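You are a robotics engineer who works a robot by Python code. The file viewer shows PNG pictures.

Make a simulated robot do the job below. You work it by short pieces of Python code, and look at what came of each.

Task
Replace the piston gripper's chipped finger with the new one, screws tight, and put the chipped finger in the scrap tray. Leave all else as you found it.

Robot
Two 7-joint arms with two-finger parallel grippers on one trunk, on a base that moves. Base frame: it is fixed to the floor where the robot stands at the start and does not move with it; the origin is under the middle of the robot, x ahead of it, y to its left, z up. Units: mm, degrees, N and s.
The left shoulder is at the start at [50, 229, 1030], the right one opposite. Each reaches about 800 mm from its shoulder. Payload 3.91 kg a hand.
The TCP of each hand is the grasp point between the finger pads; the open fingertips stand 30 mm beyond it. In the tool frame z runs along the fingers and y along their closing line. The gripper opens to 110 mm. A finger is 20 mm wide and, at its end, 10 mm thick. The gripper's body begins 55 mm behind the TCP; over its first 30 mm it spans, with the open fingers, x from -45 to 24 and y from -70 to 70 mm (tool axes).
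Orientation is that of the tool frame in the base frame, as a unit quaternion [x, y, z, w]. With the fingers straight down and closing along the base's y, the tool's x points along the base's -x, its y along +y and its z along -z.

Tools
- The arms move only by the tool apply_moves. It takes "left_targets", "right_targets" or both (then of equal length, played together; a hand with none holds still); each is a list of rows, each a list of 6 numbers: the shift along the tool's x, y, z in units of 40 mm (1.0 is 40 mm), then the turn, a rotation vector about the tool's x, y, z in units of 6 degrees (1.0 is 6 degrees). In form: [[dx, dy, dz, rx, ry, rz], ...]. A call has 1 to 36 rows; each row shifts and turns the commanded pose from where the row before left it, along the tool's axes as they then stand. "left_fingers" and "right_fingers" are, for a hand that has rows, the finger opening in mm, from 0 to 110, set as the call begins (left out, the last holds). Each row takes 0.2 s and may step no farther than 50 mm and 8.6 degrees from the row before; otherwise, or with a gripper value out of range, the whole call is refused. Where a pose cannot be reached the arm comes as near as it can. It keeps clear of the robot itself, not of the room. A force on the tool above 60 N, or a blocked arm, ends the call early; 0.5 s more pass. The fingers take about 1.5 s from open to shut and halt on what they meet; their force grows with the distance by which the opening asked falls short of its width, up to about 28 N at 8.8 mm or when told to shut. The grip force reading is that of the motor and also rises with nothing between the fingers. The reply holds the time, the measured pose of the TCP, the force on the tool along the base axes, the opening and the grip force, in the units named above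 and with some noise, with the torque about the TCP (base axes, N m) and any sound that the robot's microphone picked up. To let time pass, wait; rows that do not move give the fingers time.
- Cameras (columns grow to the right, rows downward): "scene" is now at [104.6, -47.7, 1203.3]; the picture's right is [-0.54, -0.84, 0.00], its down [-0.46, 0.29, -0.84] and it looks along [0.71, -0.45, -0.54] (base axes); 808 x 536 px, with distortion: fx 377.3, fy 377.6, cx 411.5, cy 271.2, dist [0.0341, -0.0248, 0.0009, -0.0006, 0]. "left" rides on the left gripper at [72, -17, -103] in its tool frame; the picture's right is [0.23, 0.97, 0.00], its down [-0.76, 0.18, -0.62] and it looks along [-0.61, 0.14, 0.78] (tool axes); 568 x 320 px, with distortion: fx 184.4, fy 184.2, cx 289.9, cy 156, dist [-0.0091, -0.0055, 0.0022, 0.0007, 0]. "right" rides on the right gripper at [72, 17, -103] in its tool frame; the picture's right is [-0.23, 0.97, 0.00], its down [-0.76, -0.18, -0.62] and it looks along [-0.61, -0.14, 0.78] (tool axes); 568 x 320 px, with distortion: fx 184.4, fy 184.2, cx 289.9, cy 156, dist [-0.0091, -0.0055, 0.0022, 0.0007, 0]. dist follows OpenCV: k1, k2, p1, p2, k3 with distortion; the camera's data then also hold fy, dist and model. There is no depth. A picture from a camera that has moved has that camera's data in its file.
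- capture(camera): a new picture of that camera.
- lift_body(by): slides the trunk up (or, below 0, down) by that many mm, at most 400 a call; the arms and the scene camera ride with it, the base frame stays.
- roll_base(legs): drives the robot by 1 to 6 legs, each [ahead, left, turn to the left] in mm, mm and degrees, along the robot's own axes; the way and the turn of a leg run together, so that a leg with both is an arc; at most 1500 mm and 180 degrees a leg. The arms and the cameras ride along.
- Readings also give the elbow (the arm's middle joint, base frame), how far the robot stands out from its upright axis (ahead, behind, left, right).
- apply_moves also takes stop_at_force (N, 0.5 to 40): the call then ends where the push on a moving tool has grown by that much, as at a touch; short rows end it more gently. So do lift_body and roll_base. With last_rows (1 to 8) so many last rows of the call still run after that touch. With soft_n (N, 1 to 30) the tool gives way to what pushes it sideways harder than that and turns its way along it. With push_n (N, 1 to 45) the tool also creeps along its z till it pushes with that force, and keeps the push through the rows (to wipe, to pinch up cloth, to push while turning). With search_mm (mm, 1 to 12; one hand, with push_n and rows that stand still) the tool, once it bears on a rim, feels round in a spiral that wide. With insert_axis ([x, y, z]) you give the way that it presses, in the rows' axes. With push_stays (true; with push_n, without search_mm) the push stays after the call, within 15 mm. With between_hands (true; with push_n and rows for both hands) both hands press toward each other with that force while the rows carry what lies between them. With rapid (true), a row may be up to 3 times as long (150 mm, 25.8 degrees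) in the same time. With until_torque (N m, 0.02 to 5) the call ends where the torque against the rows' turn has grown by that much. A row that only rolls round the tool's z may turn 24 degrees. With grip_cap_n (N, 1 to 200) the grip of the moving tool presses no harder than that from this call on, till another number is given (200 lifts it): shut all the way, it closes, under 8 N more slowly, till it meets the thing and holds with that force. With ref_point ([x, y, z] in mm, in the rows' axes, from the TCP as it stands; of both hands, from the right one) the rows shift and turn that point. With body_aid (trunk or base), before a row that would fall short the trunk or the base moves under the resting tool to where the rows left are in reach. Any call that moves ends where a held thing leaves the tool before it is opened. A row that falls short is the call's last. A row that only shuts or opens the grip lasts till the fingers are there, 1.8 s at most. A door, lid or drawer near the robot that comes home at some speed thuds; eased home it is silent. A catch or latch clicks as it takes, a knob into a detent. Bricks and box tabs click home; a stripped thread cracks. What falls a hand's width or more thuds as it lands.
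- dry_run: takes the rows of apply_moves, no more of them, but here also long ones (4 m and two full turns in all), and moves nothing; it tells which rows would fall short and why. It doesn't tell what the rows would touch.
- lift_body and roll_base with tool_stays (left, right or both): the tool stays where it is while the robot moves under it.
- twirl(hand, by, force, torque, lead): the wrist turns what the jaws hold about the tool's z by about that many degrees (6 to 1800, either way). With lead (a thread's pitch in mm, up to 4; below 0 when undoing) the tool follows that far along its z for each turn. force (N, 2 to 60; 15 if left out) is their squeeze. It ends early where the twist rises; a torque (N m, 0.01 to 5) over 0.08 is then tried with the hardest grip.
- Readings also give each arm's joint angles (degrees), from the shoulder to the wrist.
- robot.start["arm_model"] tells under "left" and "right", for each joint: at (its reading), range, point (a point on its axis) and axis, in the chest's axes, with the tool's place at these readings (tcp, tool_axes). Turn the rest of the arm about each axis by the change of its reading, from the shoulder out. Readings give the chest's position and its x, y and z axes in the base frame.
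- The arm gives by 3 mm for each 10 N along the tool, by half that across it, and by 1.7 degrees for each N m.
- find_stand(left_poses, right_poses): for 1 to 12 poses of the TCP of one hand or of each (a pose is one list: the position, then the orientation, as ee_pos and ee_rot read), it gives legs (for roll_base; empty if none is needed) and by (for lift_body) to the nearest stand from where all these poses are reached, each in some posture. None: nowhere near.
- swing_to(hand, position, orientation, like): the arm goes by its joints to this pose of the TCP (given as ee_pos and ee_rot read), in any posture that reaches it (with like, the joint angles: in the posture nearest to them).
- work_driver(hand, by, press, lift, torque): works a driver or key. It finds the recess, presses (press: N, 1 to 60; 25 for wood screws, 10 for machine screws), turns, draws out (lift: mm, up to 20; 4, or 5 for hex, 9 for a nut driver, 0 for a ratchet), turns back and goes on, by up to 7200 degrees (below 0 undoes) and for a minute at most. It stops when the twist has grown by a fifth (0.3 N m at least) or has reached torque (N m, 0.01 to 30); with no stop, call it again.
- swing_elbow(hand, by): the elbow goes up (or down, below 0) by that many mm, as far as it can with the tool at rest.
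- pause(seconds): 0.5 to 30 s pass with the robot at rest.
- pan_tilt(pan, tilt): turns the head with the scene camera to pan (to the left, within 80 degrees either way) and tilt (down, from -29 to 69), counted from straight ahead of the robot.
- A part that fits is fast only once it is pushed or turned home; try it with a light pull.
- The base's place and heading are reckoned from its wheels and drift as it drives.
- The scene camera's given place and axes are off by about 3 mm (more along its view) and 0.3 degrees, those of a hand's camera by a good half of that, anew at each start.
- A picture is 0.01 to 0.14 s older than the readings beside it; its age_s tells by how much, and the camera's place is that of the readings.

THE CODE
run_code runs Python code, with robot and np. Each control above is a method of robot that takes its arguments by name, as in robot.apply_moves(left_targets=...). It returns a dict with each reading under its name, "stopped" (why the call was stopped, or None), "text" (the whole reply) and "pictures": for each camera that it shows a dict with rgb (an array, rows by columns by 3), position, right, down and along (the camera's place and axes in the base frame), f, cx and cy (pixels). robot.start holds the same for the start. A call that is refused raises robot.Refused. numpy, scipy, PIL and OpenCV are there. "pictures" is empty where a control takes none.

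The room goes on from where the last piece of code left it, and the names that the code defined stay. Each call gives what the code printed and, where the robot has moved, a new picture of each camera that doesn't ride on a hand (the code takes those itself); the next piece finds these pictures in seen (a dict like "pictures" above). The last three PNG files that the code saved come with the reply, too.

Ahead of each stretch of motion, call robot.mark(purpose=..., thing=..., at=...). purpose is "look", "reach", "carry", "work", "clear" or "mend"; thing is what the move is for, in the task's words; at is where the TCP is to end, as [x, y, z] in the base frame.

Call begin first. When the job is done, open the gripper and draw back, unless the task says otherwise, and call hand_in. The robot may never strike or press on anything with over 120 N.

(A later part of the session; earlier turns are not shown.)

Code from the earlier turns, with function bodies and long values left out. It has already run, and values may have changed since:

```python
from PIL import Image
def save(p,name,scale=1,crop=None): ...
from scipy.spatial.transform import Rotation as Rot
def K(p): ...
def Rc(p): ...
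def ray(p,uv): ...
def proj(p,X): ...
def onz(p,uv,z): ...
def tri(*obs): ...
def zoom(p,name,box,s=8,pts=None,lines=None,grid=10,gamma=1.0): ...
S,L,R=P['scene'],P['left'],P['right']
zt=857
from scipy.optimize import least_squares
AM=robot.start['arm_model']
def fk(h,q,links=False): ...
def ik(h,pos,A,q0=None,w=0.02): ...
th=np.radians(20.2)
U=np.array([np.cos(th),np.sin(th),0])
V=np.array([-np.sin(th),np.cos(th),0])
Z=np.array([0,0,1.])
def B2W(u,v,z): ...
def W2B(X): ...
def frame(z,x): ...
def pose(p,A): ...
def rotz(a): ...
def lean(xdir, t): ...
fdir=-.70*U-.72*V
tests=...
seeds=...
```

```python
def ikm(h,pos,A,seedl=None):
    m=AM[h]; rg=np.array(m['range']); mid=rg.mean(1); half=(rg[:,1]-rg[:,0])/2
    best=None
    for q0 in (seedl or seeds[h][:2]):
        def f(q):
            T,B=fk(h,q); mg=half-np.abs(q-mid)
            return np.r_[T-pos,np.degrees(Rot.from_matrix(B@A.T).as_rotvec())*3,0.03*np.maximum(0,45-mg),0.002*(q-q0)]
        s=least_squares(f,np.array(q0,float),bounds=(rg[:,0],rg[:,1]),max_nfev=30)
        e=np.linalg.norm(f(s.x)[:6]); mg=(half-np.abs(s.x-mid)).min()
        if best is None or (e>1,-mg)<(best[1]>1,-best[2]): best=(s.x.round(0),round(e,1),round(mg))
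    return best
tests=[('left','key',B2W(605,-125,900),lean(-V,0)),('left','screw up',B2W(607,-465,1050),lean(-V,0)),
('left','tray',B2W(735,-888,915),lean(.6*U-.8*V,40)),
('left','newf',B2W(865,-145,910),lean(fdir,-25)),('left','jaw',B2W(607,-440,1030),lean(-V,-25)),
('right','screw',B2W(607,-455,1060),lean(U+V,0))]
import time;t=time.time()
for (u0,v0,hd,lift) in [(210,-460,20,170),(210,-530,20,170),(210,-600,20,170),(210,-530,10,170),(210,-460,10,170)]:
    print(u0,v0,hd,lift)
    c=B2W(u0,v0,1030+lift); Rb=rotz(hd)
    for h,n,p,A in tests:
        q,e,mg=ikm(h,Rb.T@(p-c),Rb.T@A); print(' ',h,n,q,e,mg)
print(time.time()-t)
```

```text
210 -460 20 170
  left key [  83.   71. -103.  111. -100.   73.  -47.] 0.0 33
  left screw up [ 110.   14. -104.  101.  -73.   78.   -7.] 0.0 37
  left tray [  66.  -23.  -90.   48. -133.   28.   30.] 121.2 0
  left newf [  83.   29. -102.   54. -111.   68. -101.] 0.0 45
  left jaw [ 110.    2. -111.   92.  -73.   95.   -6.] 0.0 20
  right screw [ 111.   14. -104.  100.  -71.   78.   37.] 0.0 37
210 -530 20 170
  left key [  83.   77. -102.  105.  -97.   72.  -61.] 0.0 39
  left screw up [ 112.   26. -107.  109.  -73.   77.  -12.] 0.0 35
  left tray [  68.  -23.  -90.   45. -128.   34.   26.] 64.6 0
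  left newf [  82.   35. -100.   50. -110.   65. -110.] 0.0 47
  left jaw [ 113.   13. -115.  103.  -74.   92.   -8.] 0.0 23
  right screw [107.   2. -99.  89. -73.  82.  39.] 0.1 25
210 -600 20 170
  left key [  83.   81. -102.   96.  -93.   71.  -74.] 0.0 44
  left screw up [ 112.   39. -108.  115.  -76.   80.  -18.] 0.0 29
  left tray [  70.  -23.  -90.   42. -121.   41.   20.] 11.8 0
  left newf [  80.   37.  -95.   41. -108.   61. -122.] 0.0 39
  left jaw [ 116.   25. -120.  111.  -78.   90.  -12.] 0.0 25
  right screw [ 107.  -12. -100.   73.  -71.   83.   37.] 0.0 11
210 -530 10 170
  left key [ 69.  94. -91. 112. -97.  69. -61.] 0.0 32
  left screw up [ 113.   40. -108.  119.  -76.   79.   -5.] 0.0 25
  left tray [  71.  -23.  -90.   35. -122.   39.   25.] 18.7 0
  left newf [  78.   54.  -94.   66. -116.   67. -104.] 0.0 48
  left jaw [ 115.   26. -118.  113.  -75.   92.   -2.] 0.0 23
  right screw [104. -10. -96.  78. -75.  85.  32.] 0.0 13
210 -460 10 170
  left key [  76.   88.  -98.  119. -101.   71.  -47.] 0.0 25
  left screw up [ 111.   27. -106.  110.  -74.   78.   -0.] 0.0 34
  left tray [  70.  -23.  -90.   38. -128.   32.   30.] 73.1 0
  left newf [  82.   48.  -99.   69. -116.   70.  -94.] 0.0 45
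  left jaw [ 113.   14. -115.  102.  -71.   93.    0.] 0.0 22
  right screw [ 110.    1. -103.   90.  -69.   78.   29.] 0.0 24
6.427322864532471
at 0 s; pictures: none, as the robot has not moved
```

```python
last={}
def show(r,keys=None):
    global last
    last.update({k:v for k,v in r.items() if k not in('pictures','text')})
    print(r['text'])
robot.mark(purpose='reach',thing='hex key on its rack',at=[float(x) for x in B2W(605,-125,900)])
r=robot.roll_base(legs=[[290.7,-428.1,20.2]]); show(r)
r=robot.lift_body(by=130,tool_stays='both'); show(r)
r=robot.pan_tilt(pan=15,tilt=48); show(r)
```

```text
clock: 4.3
left_ee_pos: [603.9, -221.9, 1178.7]
left_ee_rot: [-0.171, 0.985, 0.0, 0.001]
left_force: [-0.1, -0.3, -0.5]
left_ft_torque: [0.0, -0.01, -0.01]
left_finger_gap: 110.1
left_grasp_force: 0.0
left_joint angles: [130.4, 19.9, -70.7, 93.2, -45.5, 115.2, -89.4]
left_elbow: [505.4, 25.7, 1227.4]
right_ee_pos: [744.6, -508.9, 1169.5]
right_ee_rot: [-0.172, 0.985, 0.0, 0.001]
right_force: [0.8, 0.4, -0.6]
right_ft_torque: [-0.05, -0.01, -0.01]
right_finger_gap: 110.0
right_grasp_force: 0.0
right_joint angles: [-5.7, 136.9, 42.4, 98.6, -36.2, 105.7, -142.2]
right_elbow: [582.0, -738.3, 1261.7]
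trunk travel left (down, up): [-250.0, 253.0]
robot x, y, heading: [353.3, -364.9, 19.8]
stands out: [368.0, 295.0, 383.0, 505.0]
chest position: [354.2, -365.5, 1029.9]
chest axes: [[0.9417, 0.3364, 0.0002], [-0.3364, 0.9417, -0.0003], [-0.0003, 0.0002, 1.0]]
head pan, tilt: [-32.4, 32.9]
clock: 6.8
left_ee_pos: [604.8, -222.5, 1176.8]
left_ee_rot: [-0.171, 0.985, 0.0, 0.0]
left_force: [0.6, -0.5, -0.3]
left_ft_torque: [-0.01, -0.02, 0.02]
left_finger_gap: 110.1
left_grasp_force: 0.1
left_joint angles: [119.2, 25.4, -76.7, 115.2, -54.6, 100.2, -83.7]
left_elbow: [521.2, 58.1, 1301.2]
right_ee_pos: [745.4, -509.3, 1167.5]
right_ee_rot: [-0.172, 0.985, 0.0, 0.001]
right_force: [0.7, 0.3, 0.9]
right_ft_torque: [0.02, -0.01, -0.01]
right_finger_gap: 110.0
right_grasp_force: 0.0
right_joint angles: [-8.9, 127.8, 35.2, 120.3, -46.6, 88.6, -135.3]
right_elbow: [601.8, -775.8, 1353.3]
trunk travel left (down, up): [-380.0, 123.0]
robot x, y, heading: [353.5, -365.0, 19.8]
stands out: [369.0, 295.0, 405.0, 541.0]
chest position: [354.6, -365.8, 1158.1]
chest axes: [[0.9417, 0.3364, 0.0], [-0.3364, 0.9417, 0.0], [0.0, 0.0, 1.0]]
head pan, tilt: [-32.4, 32.9]
clock: 8.3
left_ee_pos: [604.2, -223.3, 1178.7]
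left_ee_rot: [-0.171, 0.985, 0.0, 0.001]
left_force: [0.7, -0.7, -0.1]
left_ft_torque: [0.0, -0.01, -0.02]
left_finger_gap: 110.1
left_grasp_force: 0.0
left_joint angles: [119.3, 25.4, -76.7, 115.1, -54.5, 100.3, -83.7]
left_elbow: [521.2, 58.1, 1301.2]
right_ee_pos: [745.7, -509.1, 1168.9]
right_ee_rot: [-0.172, 0.985, 0.0, 0.001]
right_force: [0.0, 0.5, -0.6]
right_ft_torque: [-0.04, 0.01, 0.01]
right_finger_gap: 110.0
right_grasp_force: 0.0
right_joint angles: [-8.8, 127.8, 35.3, 120.1, -46.5, 88.7, -135.3]
right_elbow: [600.7, -773.5, 1355.9]
trunk travel left (down, up): [-380.0, 123.0]
robot x, y, heading: [353.5, -365.0, 19.8]
stands out: [368.0, 295.0, 405.0, 541.0]
chest position: [354.6, -365.8, 1158.1]
chest axes: [[0.9417, 0.3364, 0.0], [-0.3364, 0.9417, 0.0], [0.0, 0.0, 1.0]]
head pan, tilt: [15.0, 48.0]
at 8 s; pictures: scene
```

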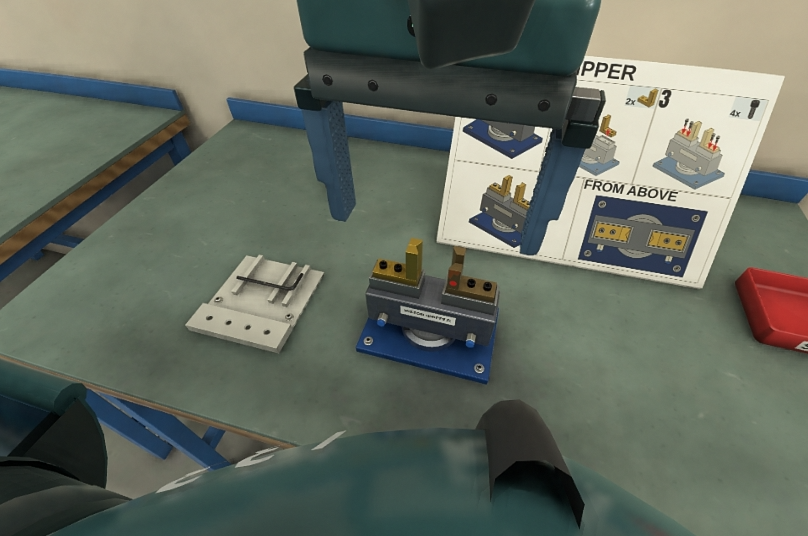

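```python
def cap(c): return robot.capture(camera=c)['pictures'][c]
def capn(c,n=4):
    ps=[cap(c) for _ in range(n)]; p=dict(ps[-1])
    p['rgb']=np.mean([q['rgb'].astype(float) for q in ps],0).round().astype(np.uint8)
    for k in ('position','right','down','along'): p[k]=np.mean([q[k] for q in ps],0)
    return p
S1=capn('scene');L1=capn('left');R1=capn('right')
print({k:v for k,v in S1.items() if k!='rgb'})
zoom(S1,'a.png',(180,245,330,360),8)
zoom(S1,'b.png',(350,230,510,390),8)
im=Image.new('RGB',(1136,1280)); im.paste(Image.fromarray(L1['rgb']).resize((1136,640),Image.BICUBIC),(0,0)); im.paste(Image.fromarray(R1['rgb']).resize((1136,640),Image.BICUBIC),(0,640)); im.save('c.png')
```

```text
{'position': array([ 446.7, -311.6, 1309.3]), 'right': array([ 0.5684, -0.8227,  0.    ]), 'down': array([-0.6114, -0.4225, -0.6691]), 'along': array([ 0.5505,  0.3803, -0.7432]), 'f': 377.3, 'cx': 411.5, 'cy': 271.2, 'fy': 377.6, 'dist': array([ 0.0341, -0.0248,  0.0009, -0.0006,  0.    ]), 'model': 'radial', 'age_s': 0.089}
at 8 s; pictures: a.png, b.png, c.png
```

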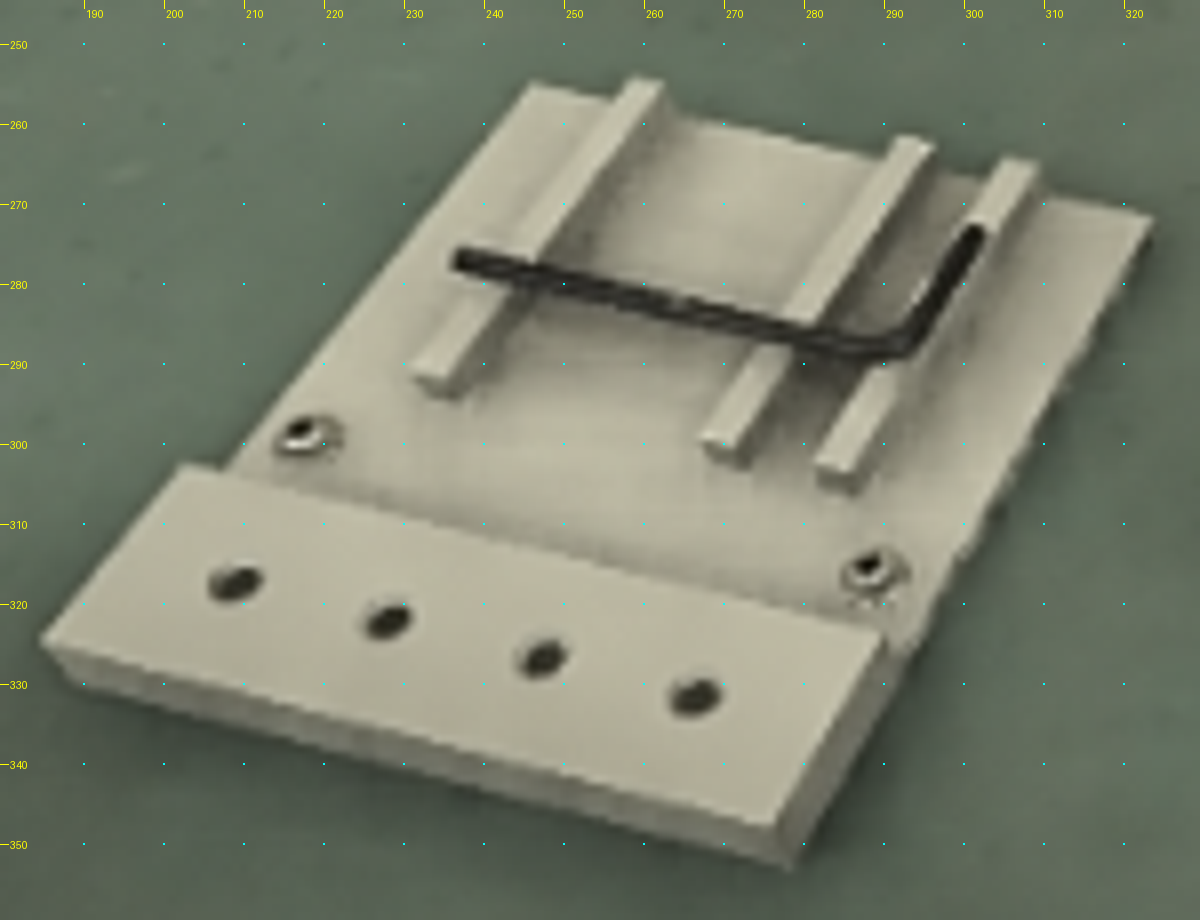

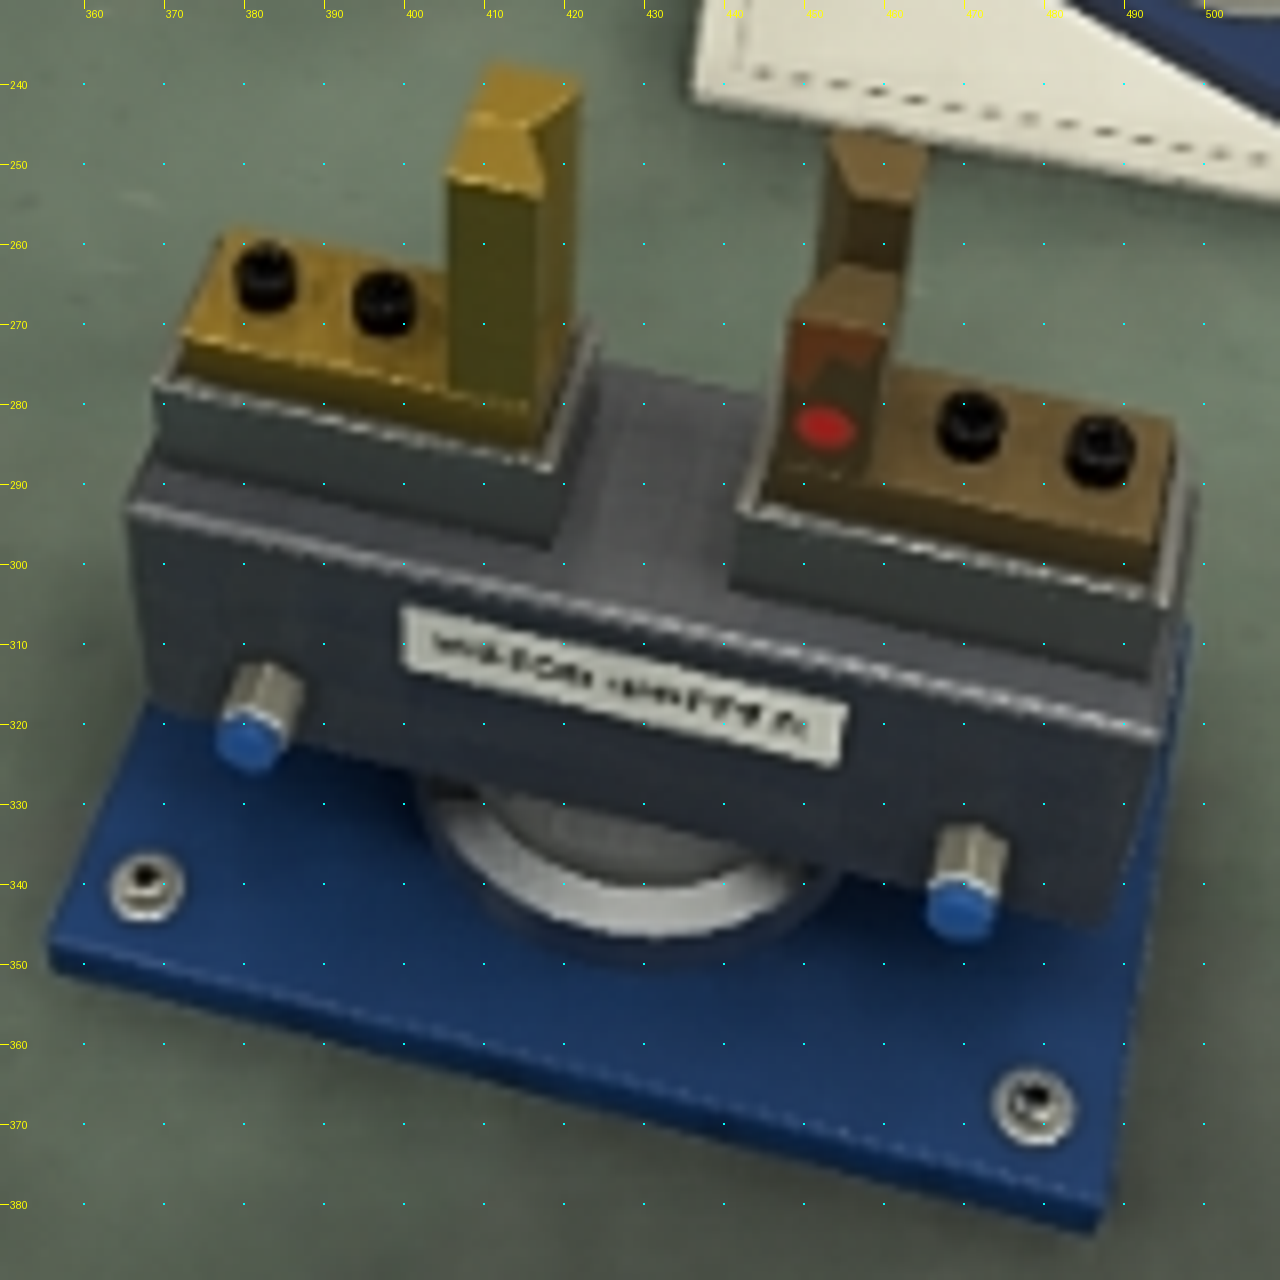

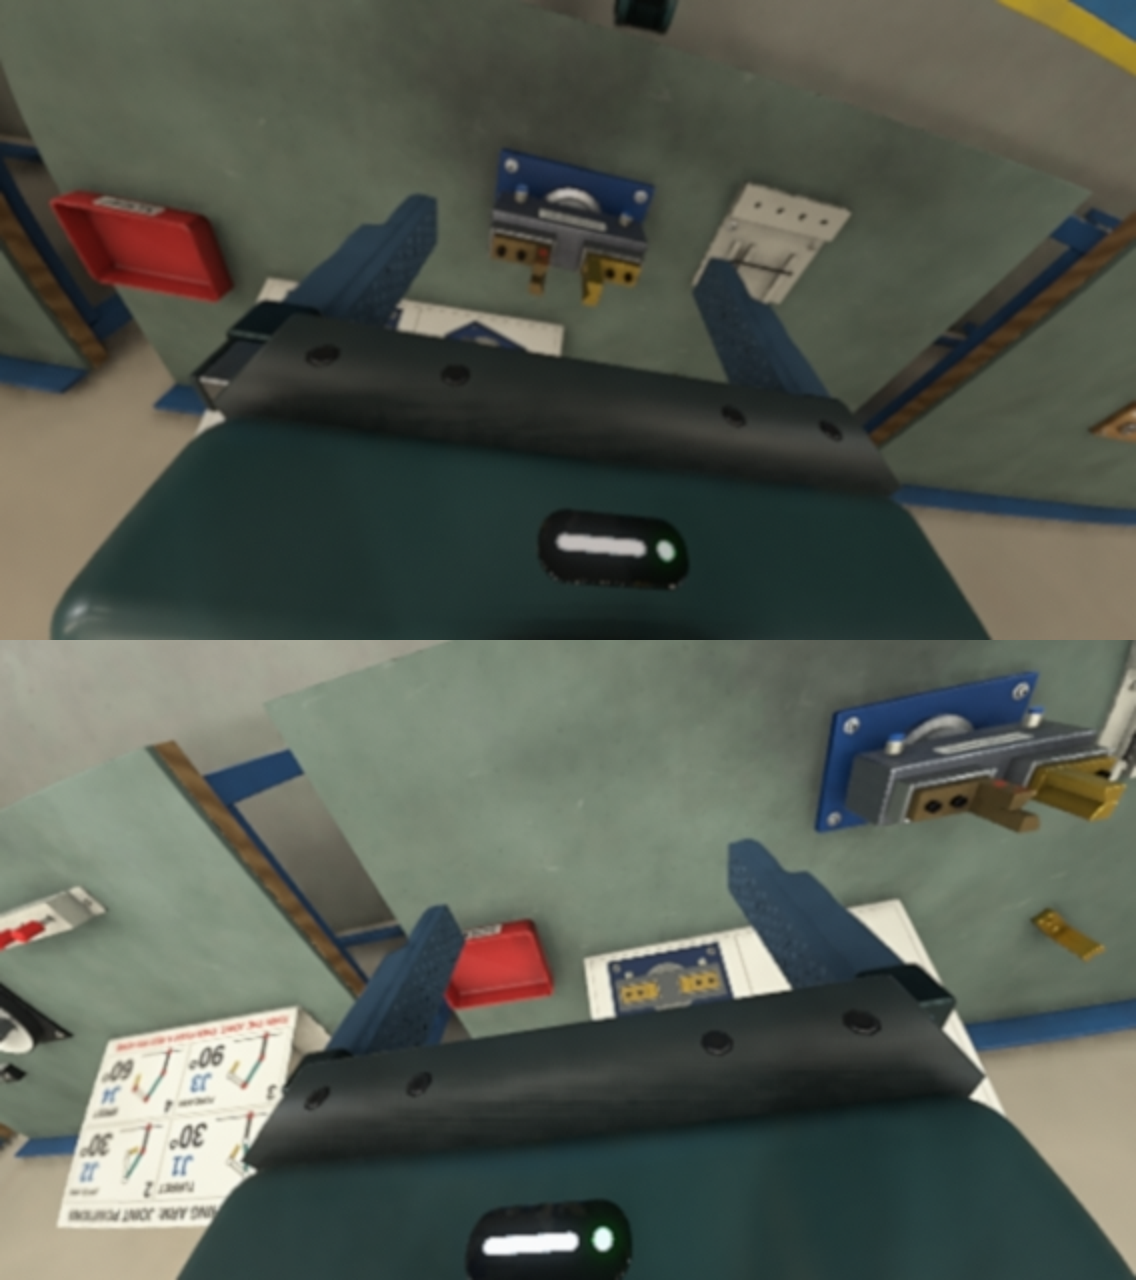

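```python
zoom(L1,'a.png',(235,65,435,160),7)
zoom(R1,'b.png',(400,10,568,110),8)
zoom(R1,'c.png',(505,120,565,170),12)
for n,a,b in [('h1',(97,380),(209,317.4)),('h2',(126.5,364.3),(228,322.2)),('h3',(153.6,350),(247.2,326.9)),('h4',(178.6,336.5),(266.4,331.6)),('tip',(71.2,349.7),(236.3,277)),('short',(140.5,302.3),(301.7,273)),('boltL',(263,282),(367.8,340.2)),('boltR',(336,245.3),(478.7,367.8)),('s_in',(296.3,187.7),(470.8,282.7)),('s_out',(305.2,184.6),(487,286))]:
    X,e=tri((S,a),(S1,b)); print(n,W2B(X).round(1),e)
```

```text
h1 [537.2 -98.9 872.2] [array([-1.7, -0.6]), array([0.5, 1.1])]
h2 [ 536.7 -128.4  872.2] [array([-1.4, -0.5]), array([0.4, 1. ])]
h3 [ 536.3 -157.8  872. ] [array([-1.3, -0.5]), array([0.4, 1. ])]
h4 [ 535.5 -187.1  872.7] [array([-1.2, -0.5]), array([0.4, 1. ])]
tip [610.4 -97.1 876. ] [array([-1.5, -0.6]), array([0.5, 1. ])]
short [ 643.1 -187.9  876.1] [array([-0.5, -0.2]), array([0.2, 0.4])]
boltL [ 557.1 -323.8  872.2] [array([-0.7, -0.3]), array([0.3, 0.8])]
boltR [ 554.  -472.2  872.2] [array([-0.5, -0.2]), array([0.3, 0.8])]
s_in [ 599.5 -443.   978.4] [array([-0.2, -0.1]), array([0.1, 0.3])]
s_out [ 599.4 -461.5  978.3] [array([-0.1, -0.1]), array([0.1, 0.2])]
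at 8 s; pictures: a.png, b.png, c.png
```

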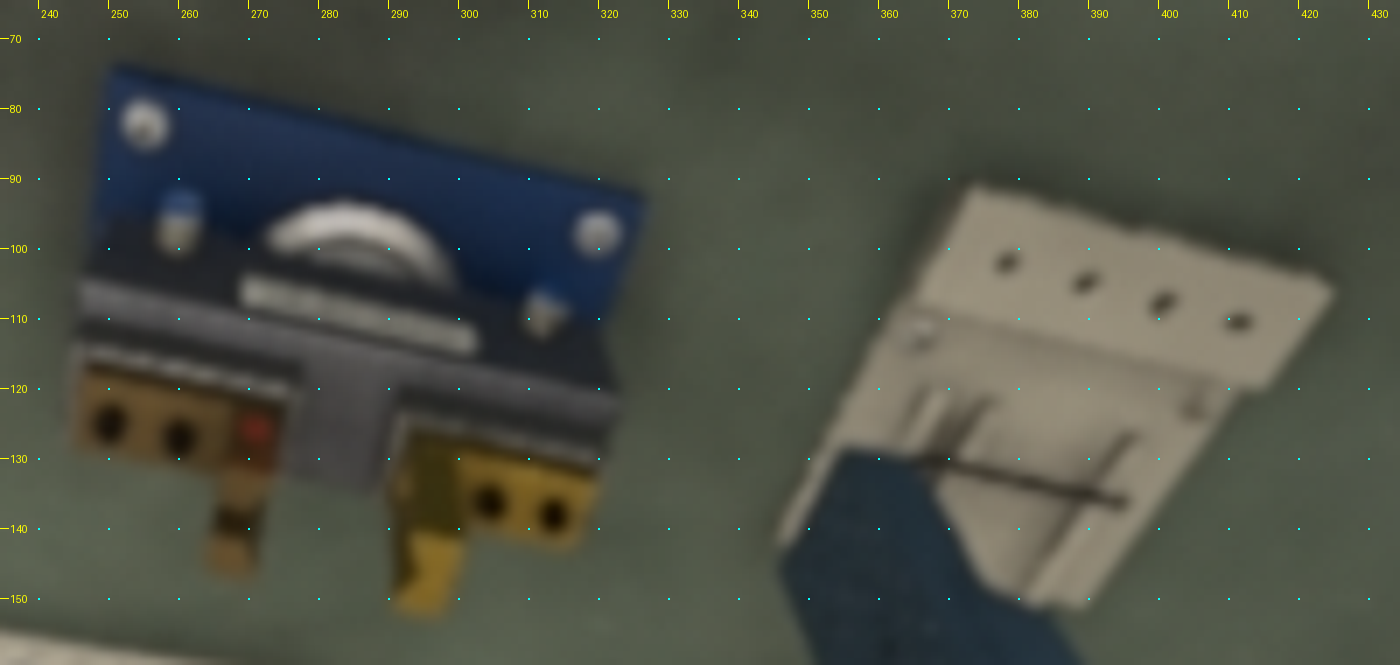

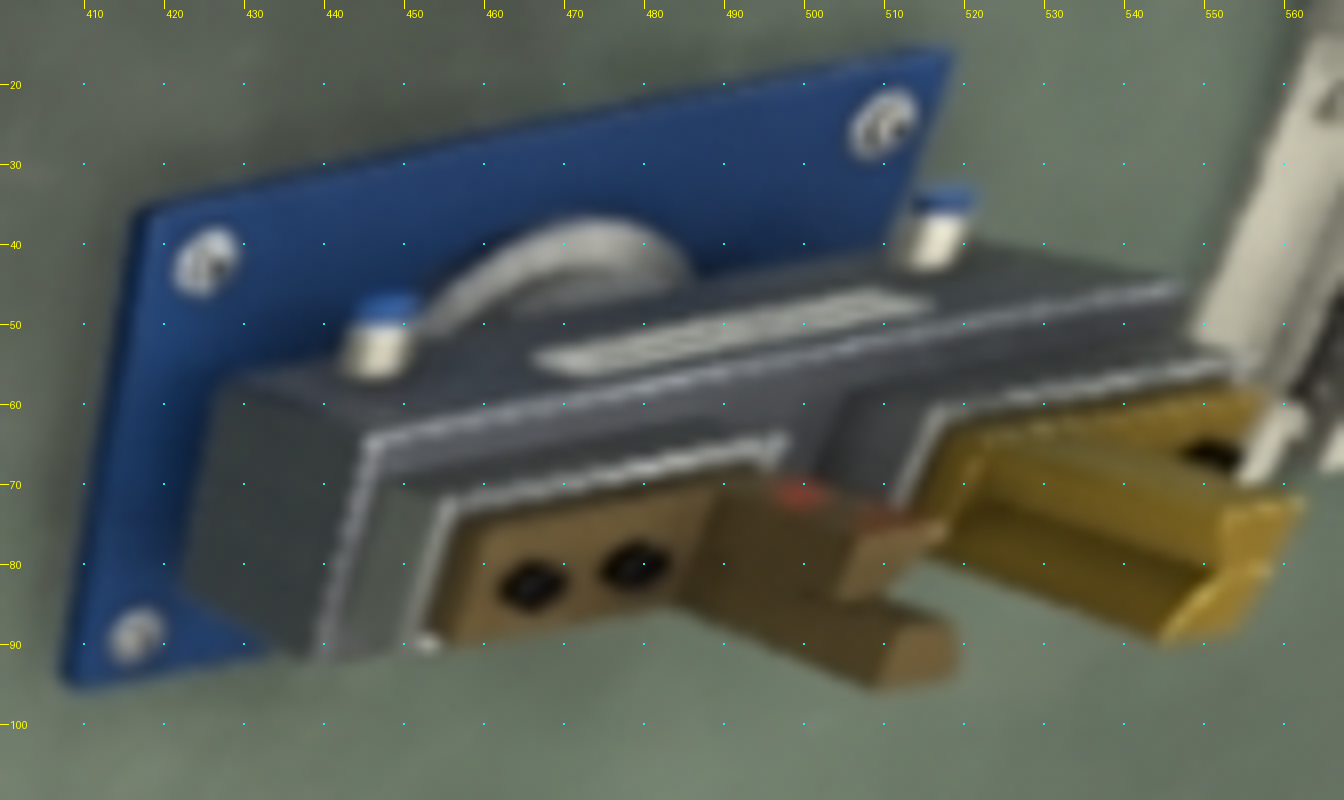

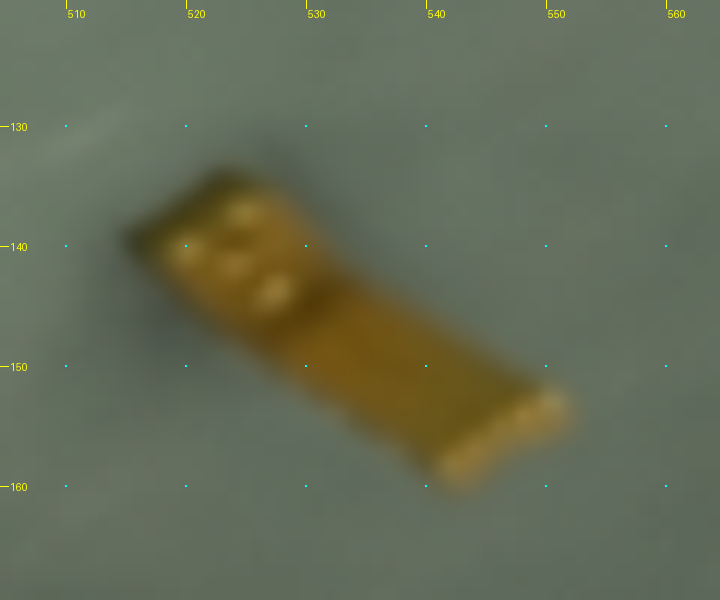

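```python
def T(n,*obs):
    X,e=tri(*obs); print(n,W2B(X).round(1),[list(map(float,x)) for x in e]); return X
T('s_in',(S1,(470.8,282.7)),(L1,(260.2,127.2)),(R1,(479,80.2)))
T('s_out',(S1,(487,286)),(L1,(250.2,125.2)),(R1,(466,82.7)))
T('g_in',(S1,(397.6,267.2)),(L1,(304.4,136.1)))
T('g_out',(S1,(382.7,264.2)),(L1,(313.5,138)))
T('boltL',(S1,(367.8,340.2)),(L1,(319.7,97.8)),(R1,(510,25)))
T('boltR',(S1,(478.7,367.8)),(L1,(255.2,82.3)),(R1,(425.2,42.3)))
T('dot',(S1,(452.6,283)),(L1,(271,125.8)),(R1,(499.3,71.2)))
T('goodtop',(S1,(405.3,251.2)),(L1,(301,141.5)),(R1,(552.8,73)))
T('goodtop2',(S1,(417.5,253.8)),(L1,(293.5,140.5)))
T('goodtop far',(S1,(422.3,239.8)),(R1,(544.3,89.3)))
T('chip top',(S1,(463.5,254.8)),(R1,(510.8,87.7)))
T('chip top far',(S1,(465.8,247.5)),(R1,(508.8,95.7)))
T('chip low',(S1,(460,271.5)),(R1,(507,76.5)))
T('foot out near',(S1,(493.5,297)),(R1,(460.5,75.8)))
T('foot out far',(S1,(496,282.3)),(R1,(456.5,90.3)))
T('jaw out near',(S1,(495,304.8)),(R1,(455.5,72.8)))
T('jaw in near',(S1,(442.3,292.8)),(R1,(497.5,64.5)))
for n,a,b in [('h1',(411.5,110.5),(209,317.4)),('h2',(400.6,107.8),(228,322.2)),('h3',(389.6,104.8),(247.2,326.9)),('h4',(378.4,102),(266.4,331.6)),('tip',(395.7,136.5),(236.3,277))]:
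    T(n,(L1,a),(S1,b))
for n,uv in [('tip',(236.3,277)),('mid',(280,286.3)),('bend',(292.5,288.8)),('short',(301.7,273))]: print(n,W2B(onz(S1,uv,876)).round(1))
for n,uv in [('bar1',(234,291.5)),('bar2',(269.7,299.7)),('bar3',(284.2,302.8))]: print(n,W2B(onz(S1,uv,873)).round(1))
```

```text
s_in [ 602.3 -447.   973.9] [[3.5, 1.7], [1.9, 1.3], [0.5, -0.5]]
s_out [ 602.4 -466.   973.5] [[3.7, 1.8], [1.9, 1.3], [0.6, -0.5]]
g_in [ 588.9 -363.6  993.9] [[3.9, 0.6], [2.4, 0.3]]
g_out [ 591.  -345.2  991.4] [[3.9, 0.8], [2.4, 0.4]]
boltL [ 558.1 -327.8  869. ] [[3.6, 2.1], [1.9, 1.1], [0.5, -0.2]]
boltR [ 556.5 -477.   865.9] [[3.6, 2.3], [1.7, 1.1], [0.7, -0.1]]
dot [ 590.6 -427.3  981.1] [[3.7, 1.7], [2.0, 1.3], [0.5, -0.5]]
goodtop [ 597.8 -369.8 1006.6] [[3.4, 4.2], [1.7, 2.1], [1.4, 0.1]]
goodtop2 [ 576.2 -388.7 1034.6] [[3.6, 0.3], [2.3, 0.2]]
goodtop far [ 617.9 -380.6 1013.7] [[0.0, 0.7], [0.3, 0.5]]
chip top [ 607.1 -429.9 1011.5] [[0.1, 1.4], [0.7, 0.9]]
chip top far [ 617.7 -430.5 1013.7] [[0.1, 0.8], [0.4, 0.5]]
chip low [ 594.6 -429.3  998.2] [[0.1, 0.9], [0.4, 0.6]]
foot out near [ 594.3 -471.4  965.8] [[0.2, 1.2], [0.5, 0.7]]
foot out far [ 617.6 -471.7  966.3] [[0.1, 0.7], [0.3, 0.4]]
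jaw out near [ 590.7 -474.8  957.6] [[0.1, 0.8], [0.3, 0.5]]
jaw in near [ 590.8 -412.6  959.7] [[0.1, 1.0], [0.4, 0.6]]
h1 [ 537.  -104.   872.7] [[2.2, 0.9], [3.6, 1.8]]
h2 [ 536.8 -133.3  872.1] [[2.2, 0.8], [3.7, 1.7]]
h3 [ 534.8 -165.   875.4] [[2.3, 0.8], [3.8, 1.6]]
h4 [ 534.  -194.5  876.7] [[2.4, 0.7], [4.0, 1.5]]
tip [ 610.9 -101.   874.4] [[2.0, 0.9], [3.3, 1.8]]
tip [612.  -95.5 876. ]
mid [ 611.6 -167.8  876. ]
bend [ 611.7 -187.8  876. ]
short [ 643.9 -187.2  876. ]
bar1 [ 587.9 -105.3  873. ]
bar2 [ 587.  -163.5  873. ]
bar3 [ 587.  -186.3  873. ]
at 8 s; pictures: none, as the robot has not moved
```

```python
def state(n=1):
    rs=[robot.capture(camera='left') for _ in range(n)]
    return rs
r=robot.capture(camera='left'); print([k for k in r.keys()])
def TP(h,r=None):
    r=r or last
    return np.array(r[h+'_ee_pos'],float),Rot.from_quat(r[h+'_ee_rot']).as_matrix()
MOUNT={'left':np.array([72,-17,-103.]),'right':np.array([72,17,-103.])}
for h,p in [('left',L1),('right',R1)]:
    t,A=TP(h); print(h,A.T@(p['position']-t),(A.T@Rc(p)).round(4))
def fingerlines(t,A,gap):
    out=[]
    for s in (1,-1):
        y=s*gap/2
        out.append([t+A@np.array(v) for v in [(10,y,-20),(10,y,30),(-10,y,30),(-10,y,-20)]])
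        out.append([t+A@np.array(v) for v in [(10,y,30),(10,y+s*10,30),(-10,y+s*10,30),(-10,y,30)]])
    return out
t,A=TP('left')
zoom(S1,'a.png',(290,70,610,270),4,lines=fingerlines(t,A,110),grid=20)
zoom(L1,'b.png',(130,80,430,210),4,lines=fingerlines(t,A,110),grid=20,gamma=.7)
t,A=TP('right')
zoom(R1,'c.png',(150,80,450,210),4,lines=fingerlines(t,A,110),grid=20,gamma=.7)
```

```text
['stopped', 'text', 'taken', 'pictures']
left [  72.75426632  -16.61514767 -103.03792311] [[ 0.2266 -0.7626 -0.6058]
 [ 0.974   0.1765  0.1421]
 [-0.0014 -0.6223  0.7828]]
right [  72.47517128   16.25992839 -103.24860423] [[-0.2297 -0.7626 -0.6047]
 [ 0.9733 -0.1807 -0.1417]
 [-0.0012 -0.6211  0.7838]]
at 8 s; pictures: a.png, b.png, c.png
```

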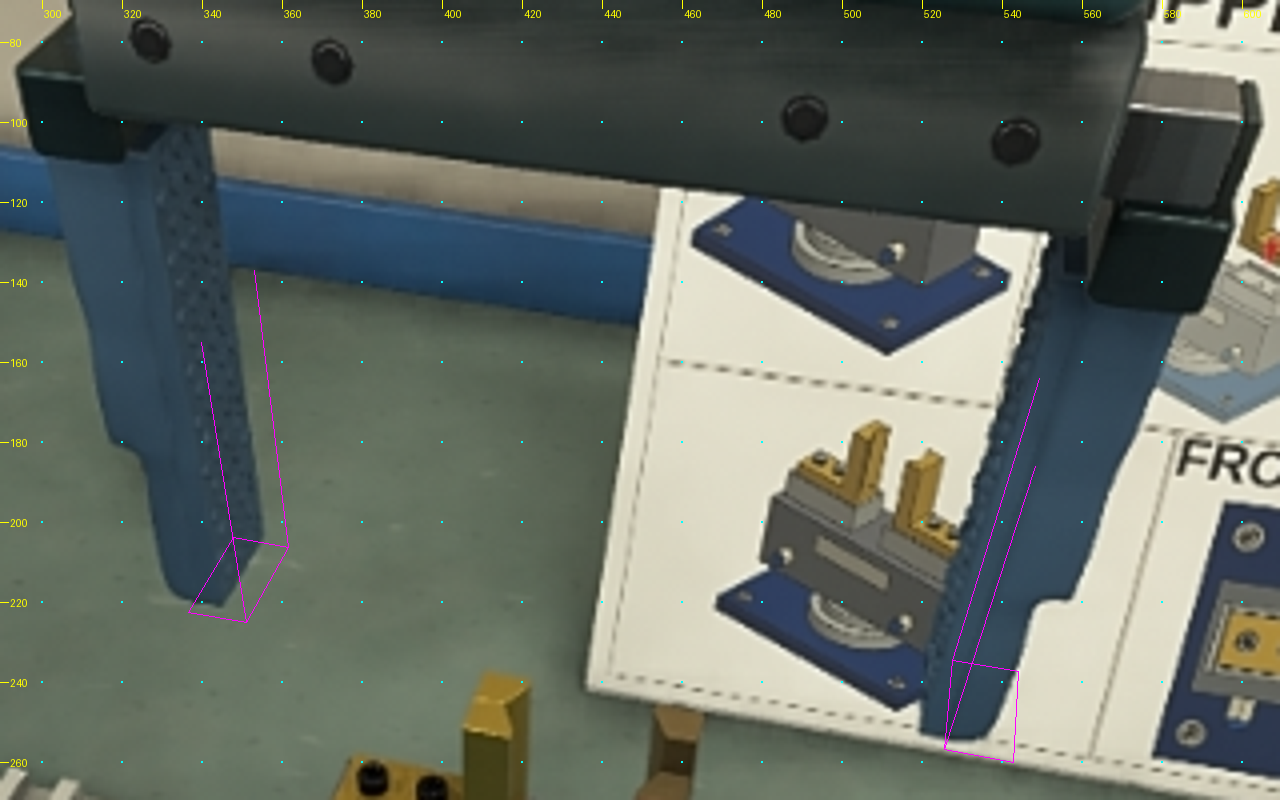

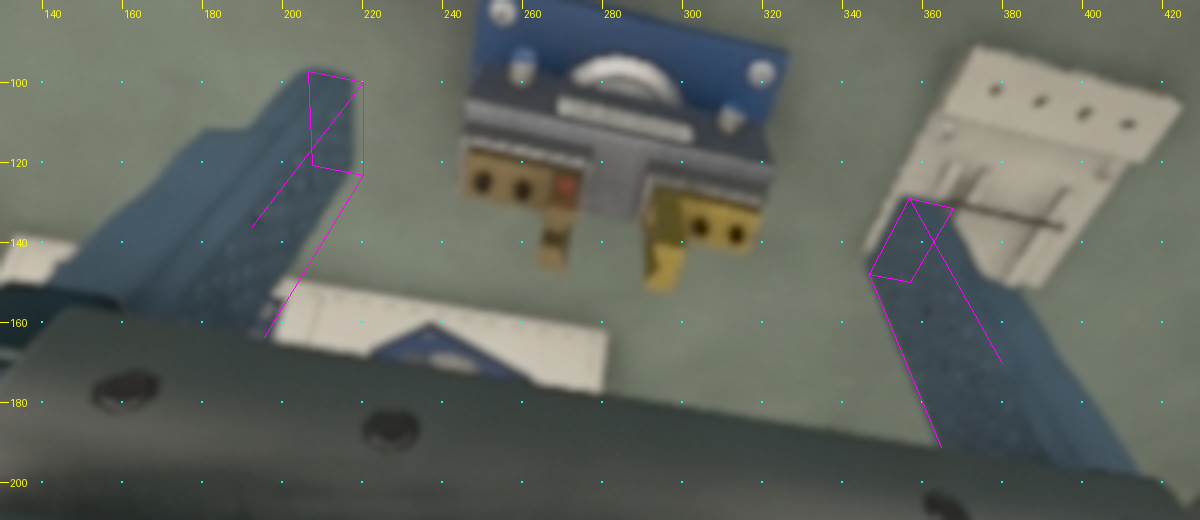

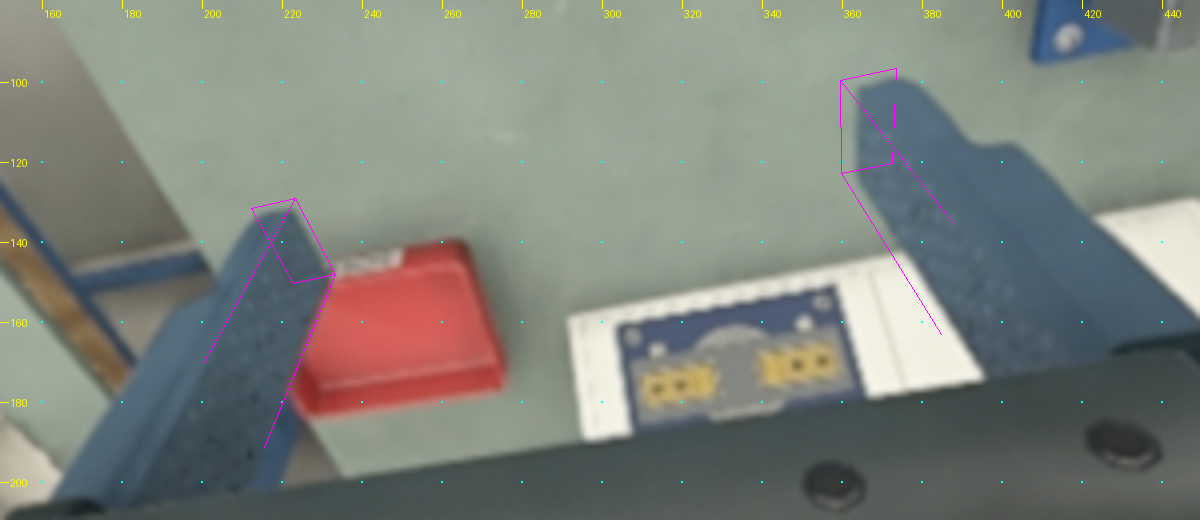

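```python
ps=[cap('left') for _ in range(8)]
print(np.array([p['position'] for p in ps])); print(np.array([p['along'] for p in ps]))
print(robot.capture(camera='left')['text'])
def blob(p,uv,r=5,dark=True,th=None,it=3):
    g=p['rgb'].astype(float).mean(2); u,v=uv
    for _ in range(it):
        x0,y0=int(round(u)),int(round(v)); R_=int(np.ceil(r))+1
        yy,xx=np.mgrid[y0-R_:y0+R_+1,x0-R_:x0+R_+1]; w=g[yy,xx]; m=(xx-u)**2+(yy-v)**2<=r*r
        ring=((xx-u)**2+(yy-v)**2>(r-1.2)**2)&m
        bg=np.median(w[ring]); d=(bg-w) if dark else (w-bg); d=d*m; 
        d=np.clip(d-0.3*d.max(),0,0.45*d.max()); u,v=(d*xx).sum()/d.sum(),(d*yy).sum()/d.sum()
    return round(float(u),2),round(float(v),2)
def multi(name,items,s=12):
    ims=[zoom(p,None,(int(u-h),int(v-h),int(u+h),int(v+h)),s,grid=5,gamma=g) for p,(u,v),h,g in items]
    w=max(i.width for i in ims); n=len(ims); nc=min(n,4); im=Image.new('RGB',(w*nc,w*((n+nc-1)//nc)))
    for k,i in enumerate(ims): im.paste(i,((k%nc)*w,(k//nc)*w))
    im.save(name)
multi('a.png',[(L1,uv,14,.5) for uv in [(161,177),(227,187),(366,208),(415,215)]]+[(R1,uv,14,.5) for uv in [(158,229),(209,222),(358,201),(430,191)]]+[(S1,uv,14,.5) for uv in [(327,80),(372,85),(491,99),(543,105)]])
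multi('b.png',[(L1,(212,111),18,.7),(L1,(354,140),18,.7),(R1,(224,141),18,.7),(R1,(368,112),18,.7),(S1,(344,212),18,.7),(S1,(528,243),18,.7)],10)
```

```text
[[ 541.1 -263.5 1281.6]
 [ 541.1 -263.5 1281.6]
 [ 541.1 -263.5 1281.6]
 [ 541.1 -263.5 1281.6]
 [ 541.1 -263.5 1281.6]
 [ 541.1 -263.5 1281.6]
 [ 541.1 -263.5 1281.6]
 [ 541.1 -263.5 1281.6]]
[[ 0.524   0.3382 -0.7817]
 [ 0.524   0.3382 -0.7817]
 [ 0.524   0.3382 -0.7817]
 [ 0.524   0.3382 -0.7817]
 [ 0.524   0.3382 -0.7817]
 [ 0.524   0.3382 -0.7817]
 [ 0.524   0.3382 -0.7817]
 [ 0.524   0.3382 -0.7817]]
taken
at 8 s; pictures: a.png, b.png
```

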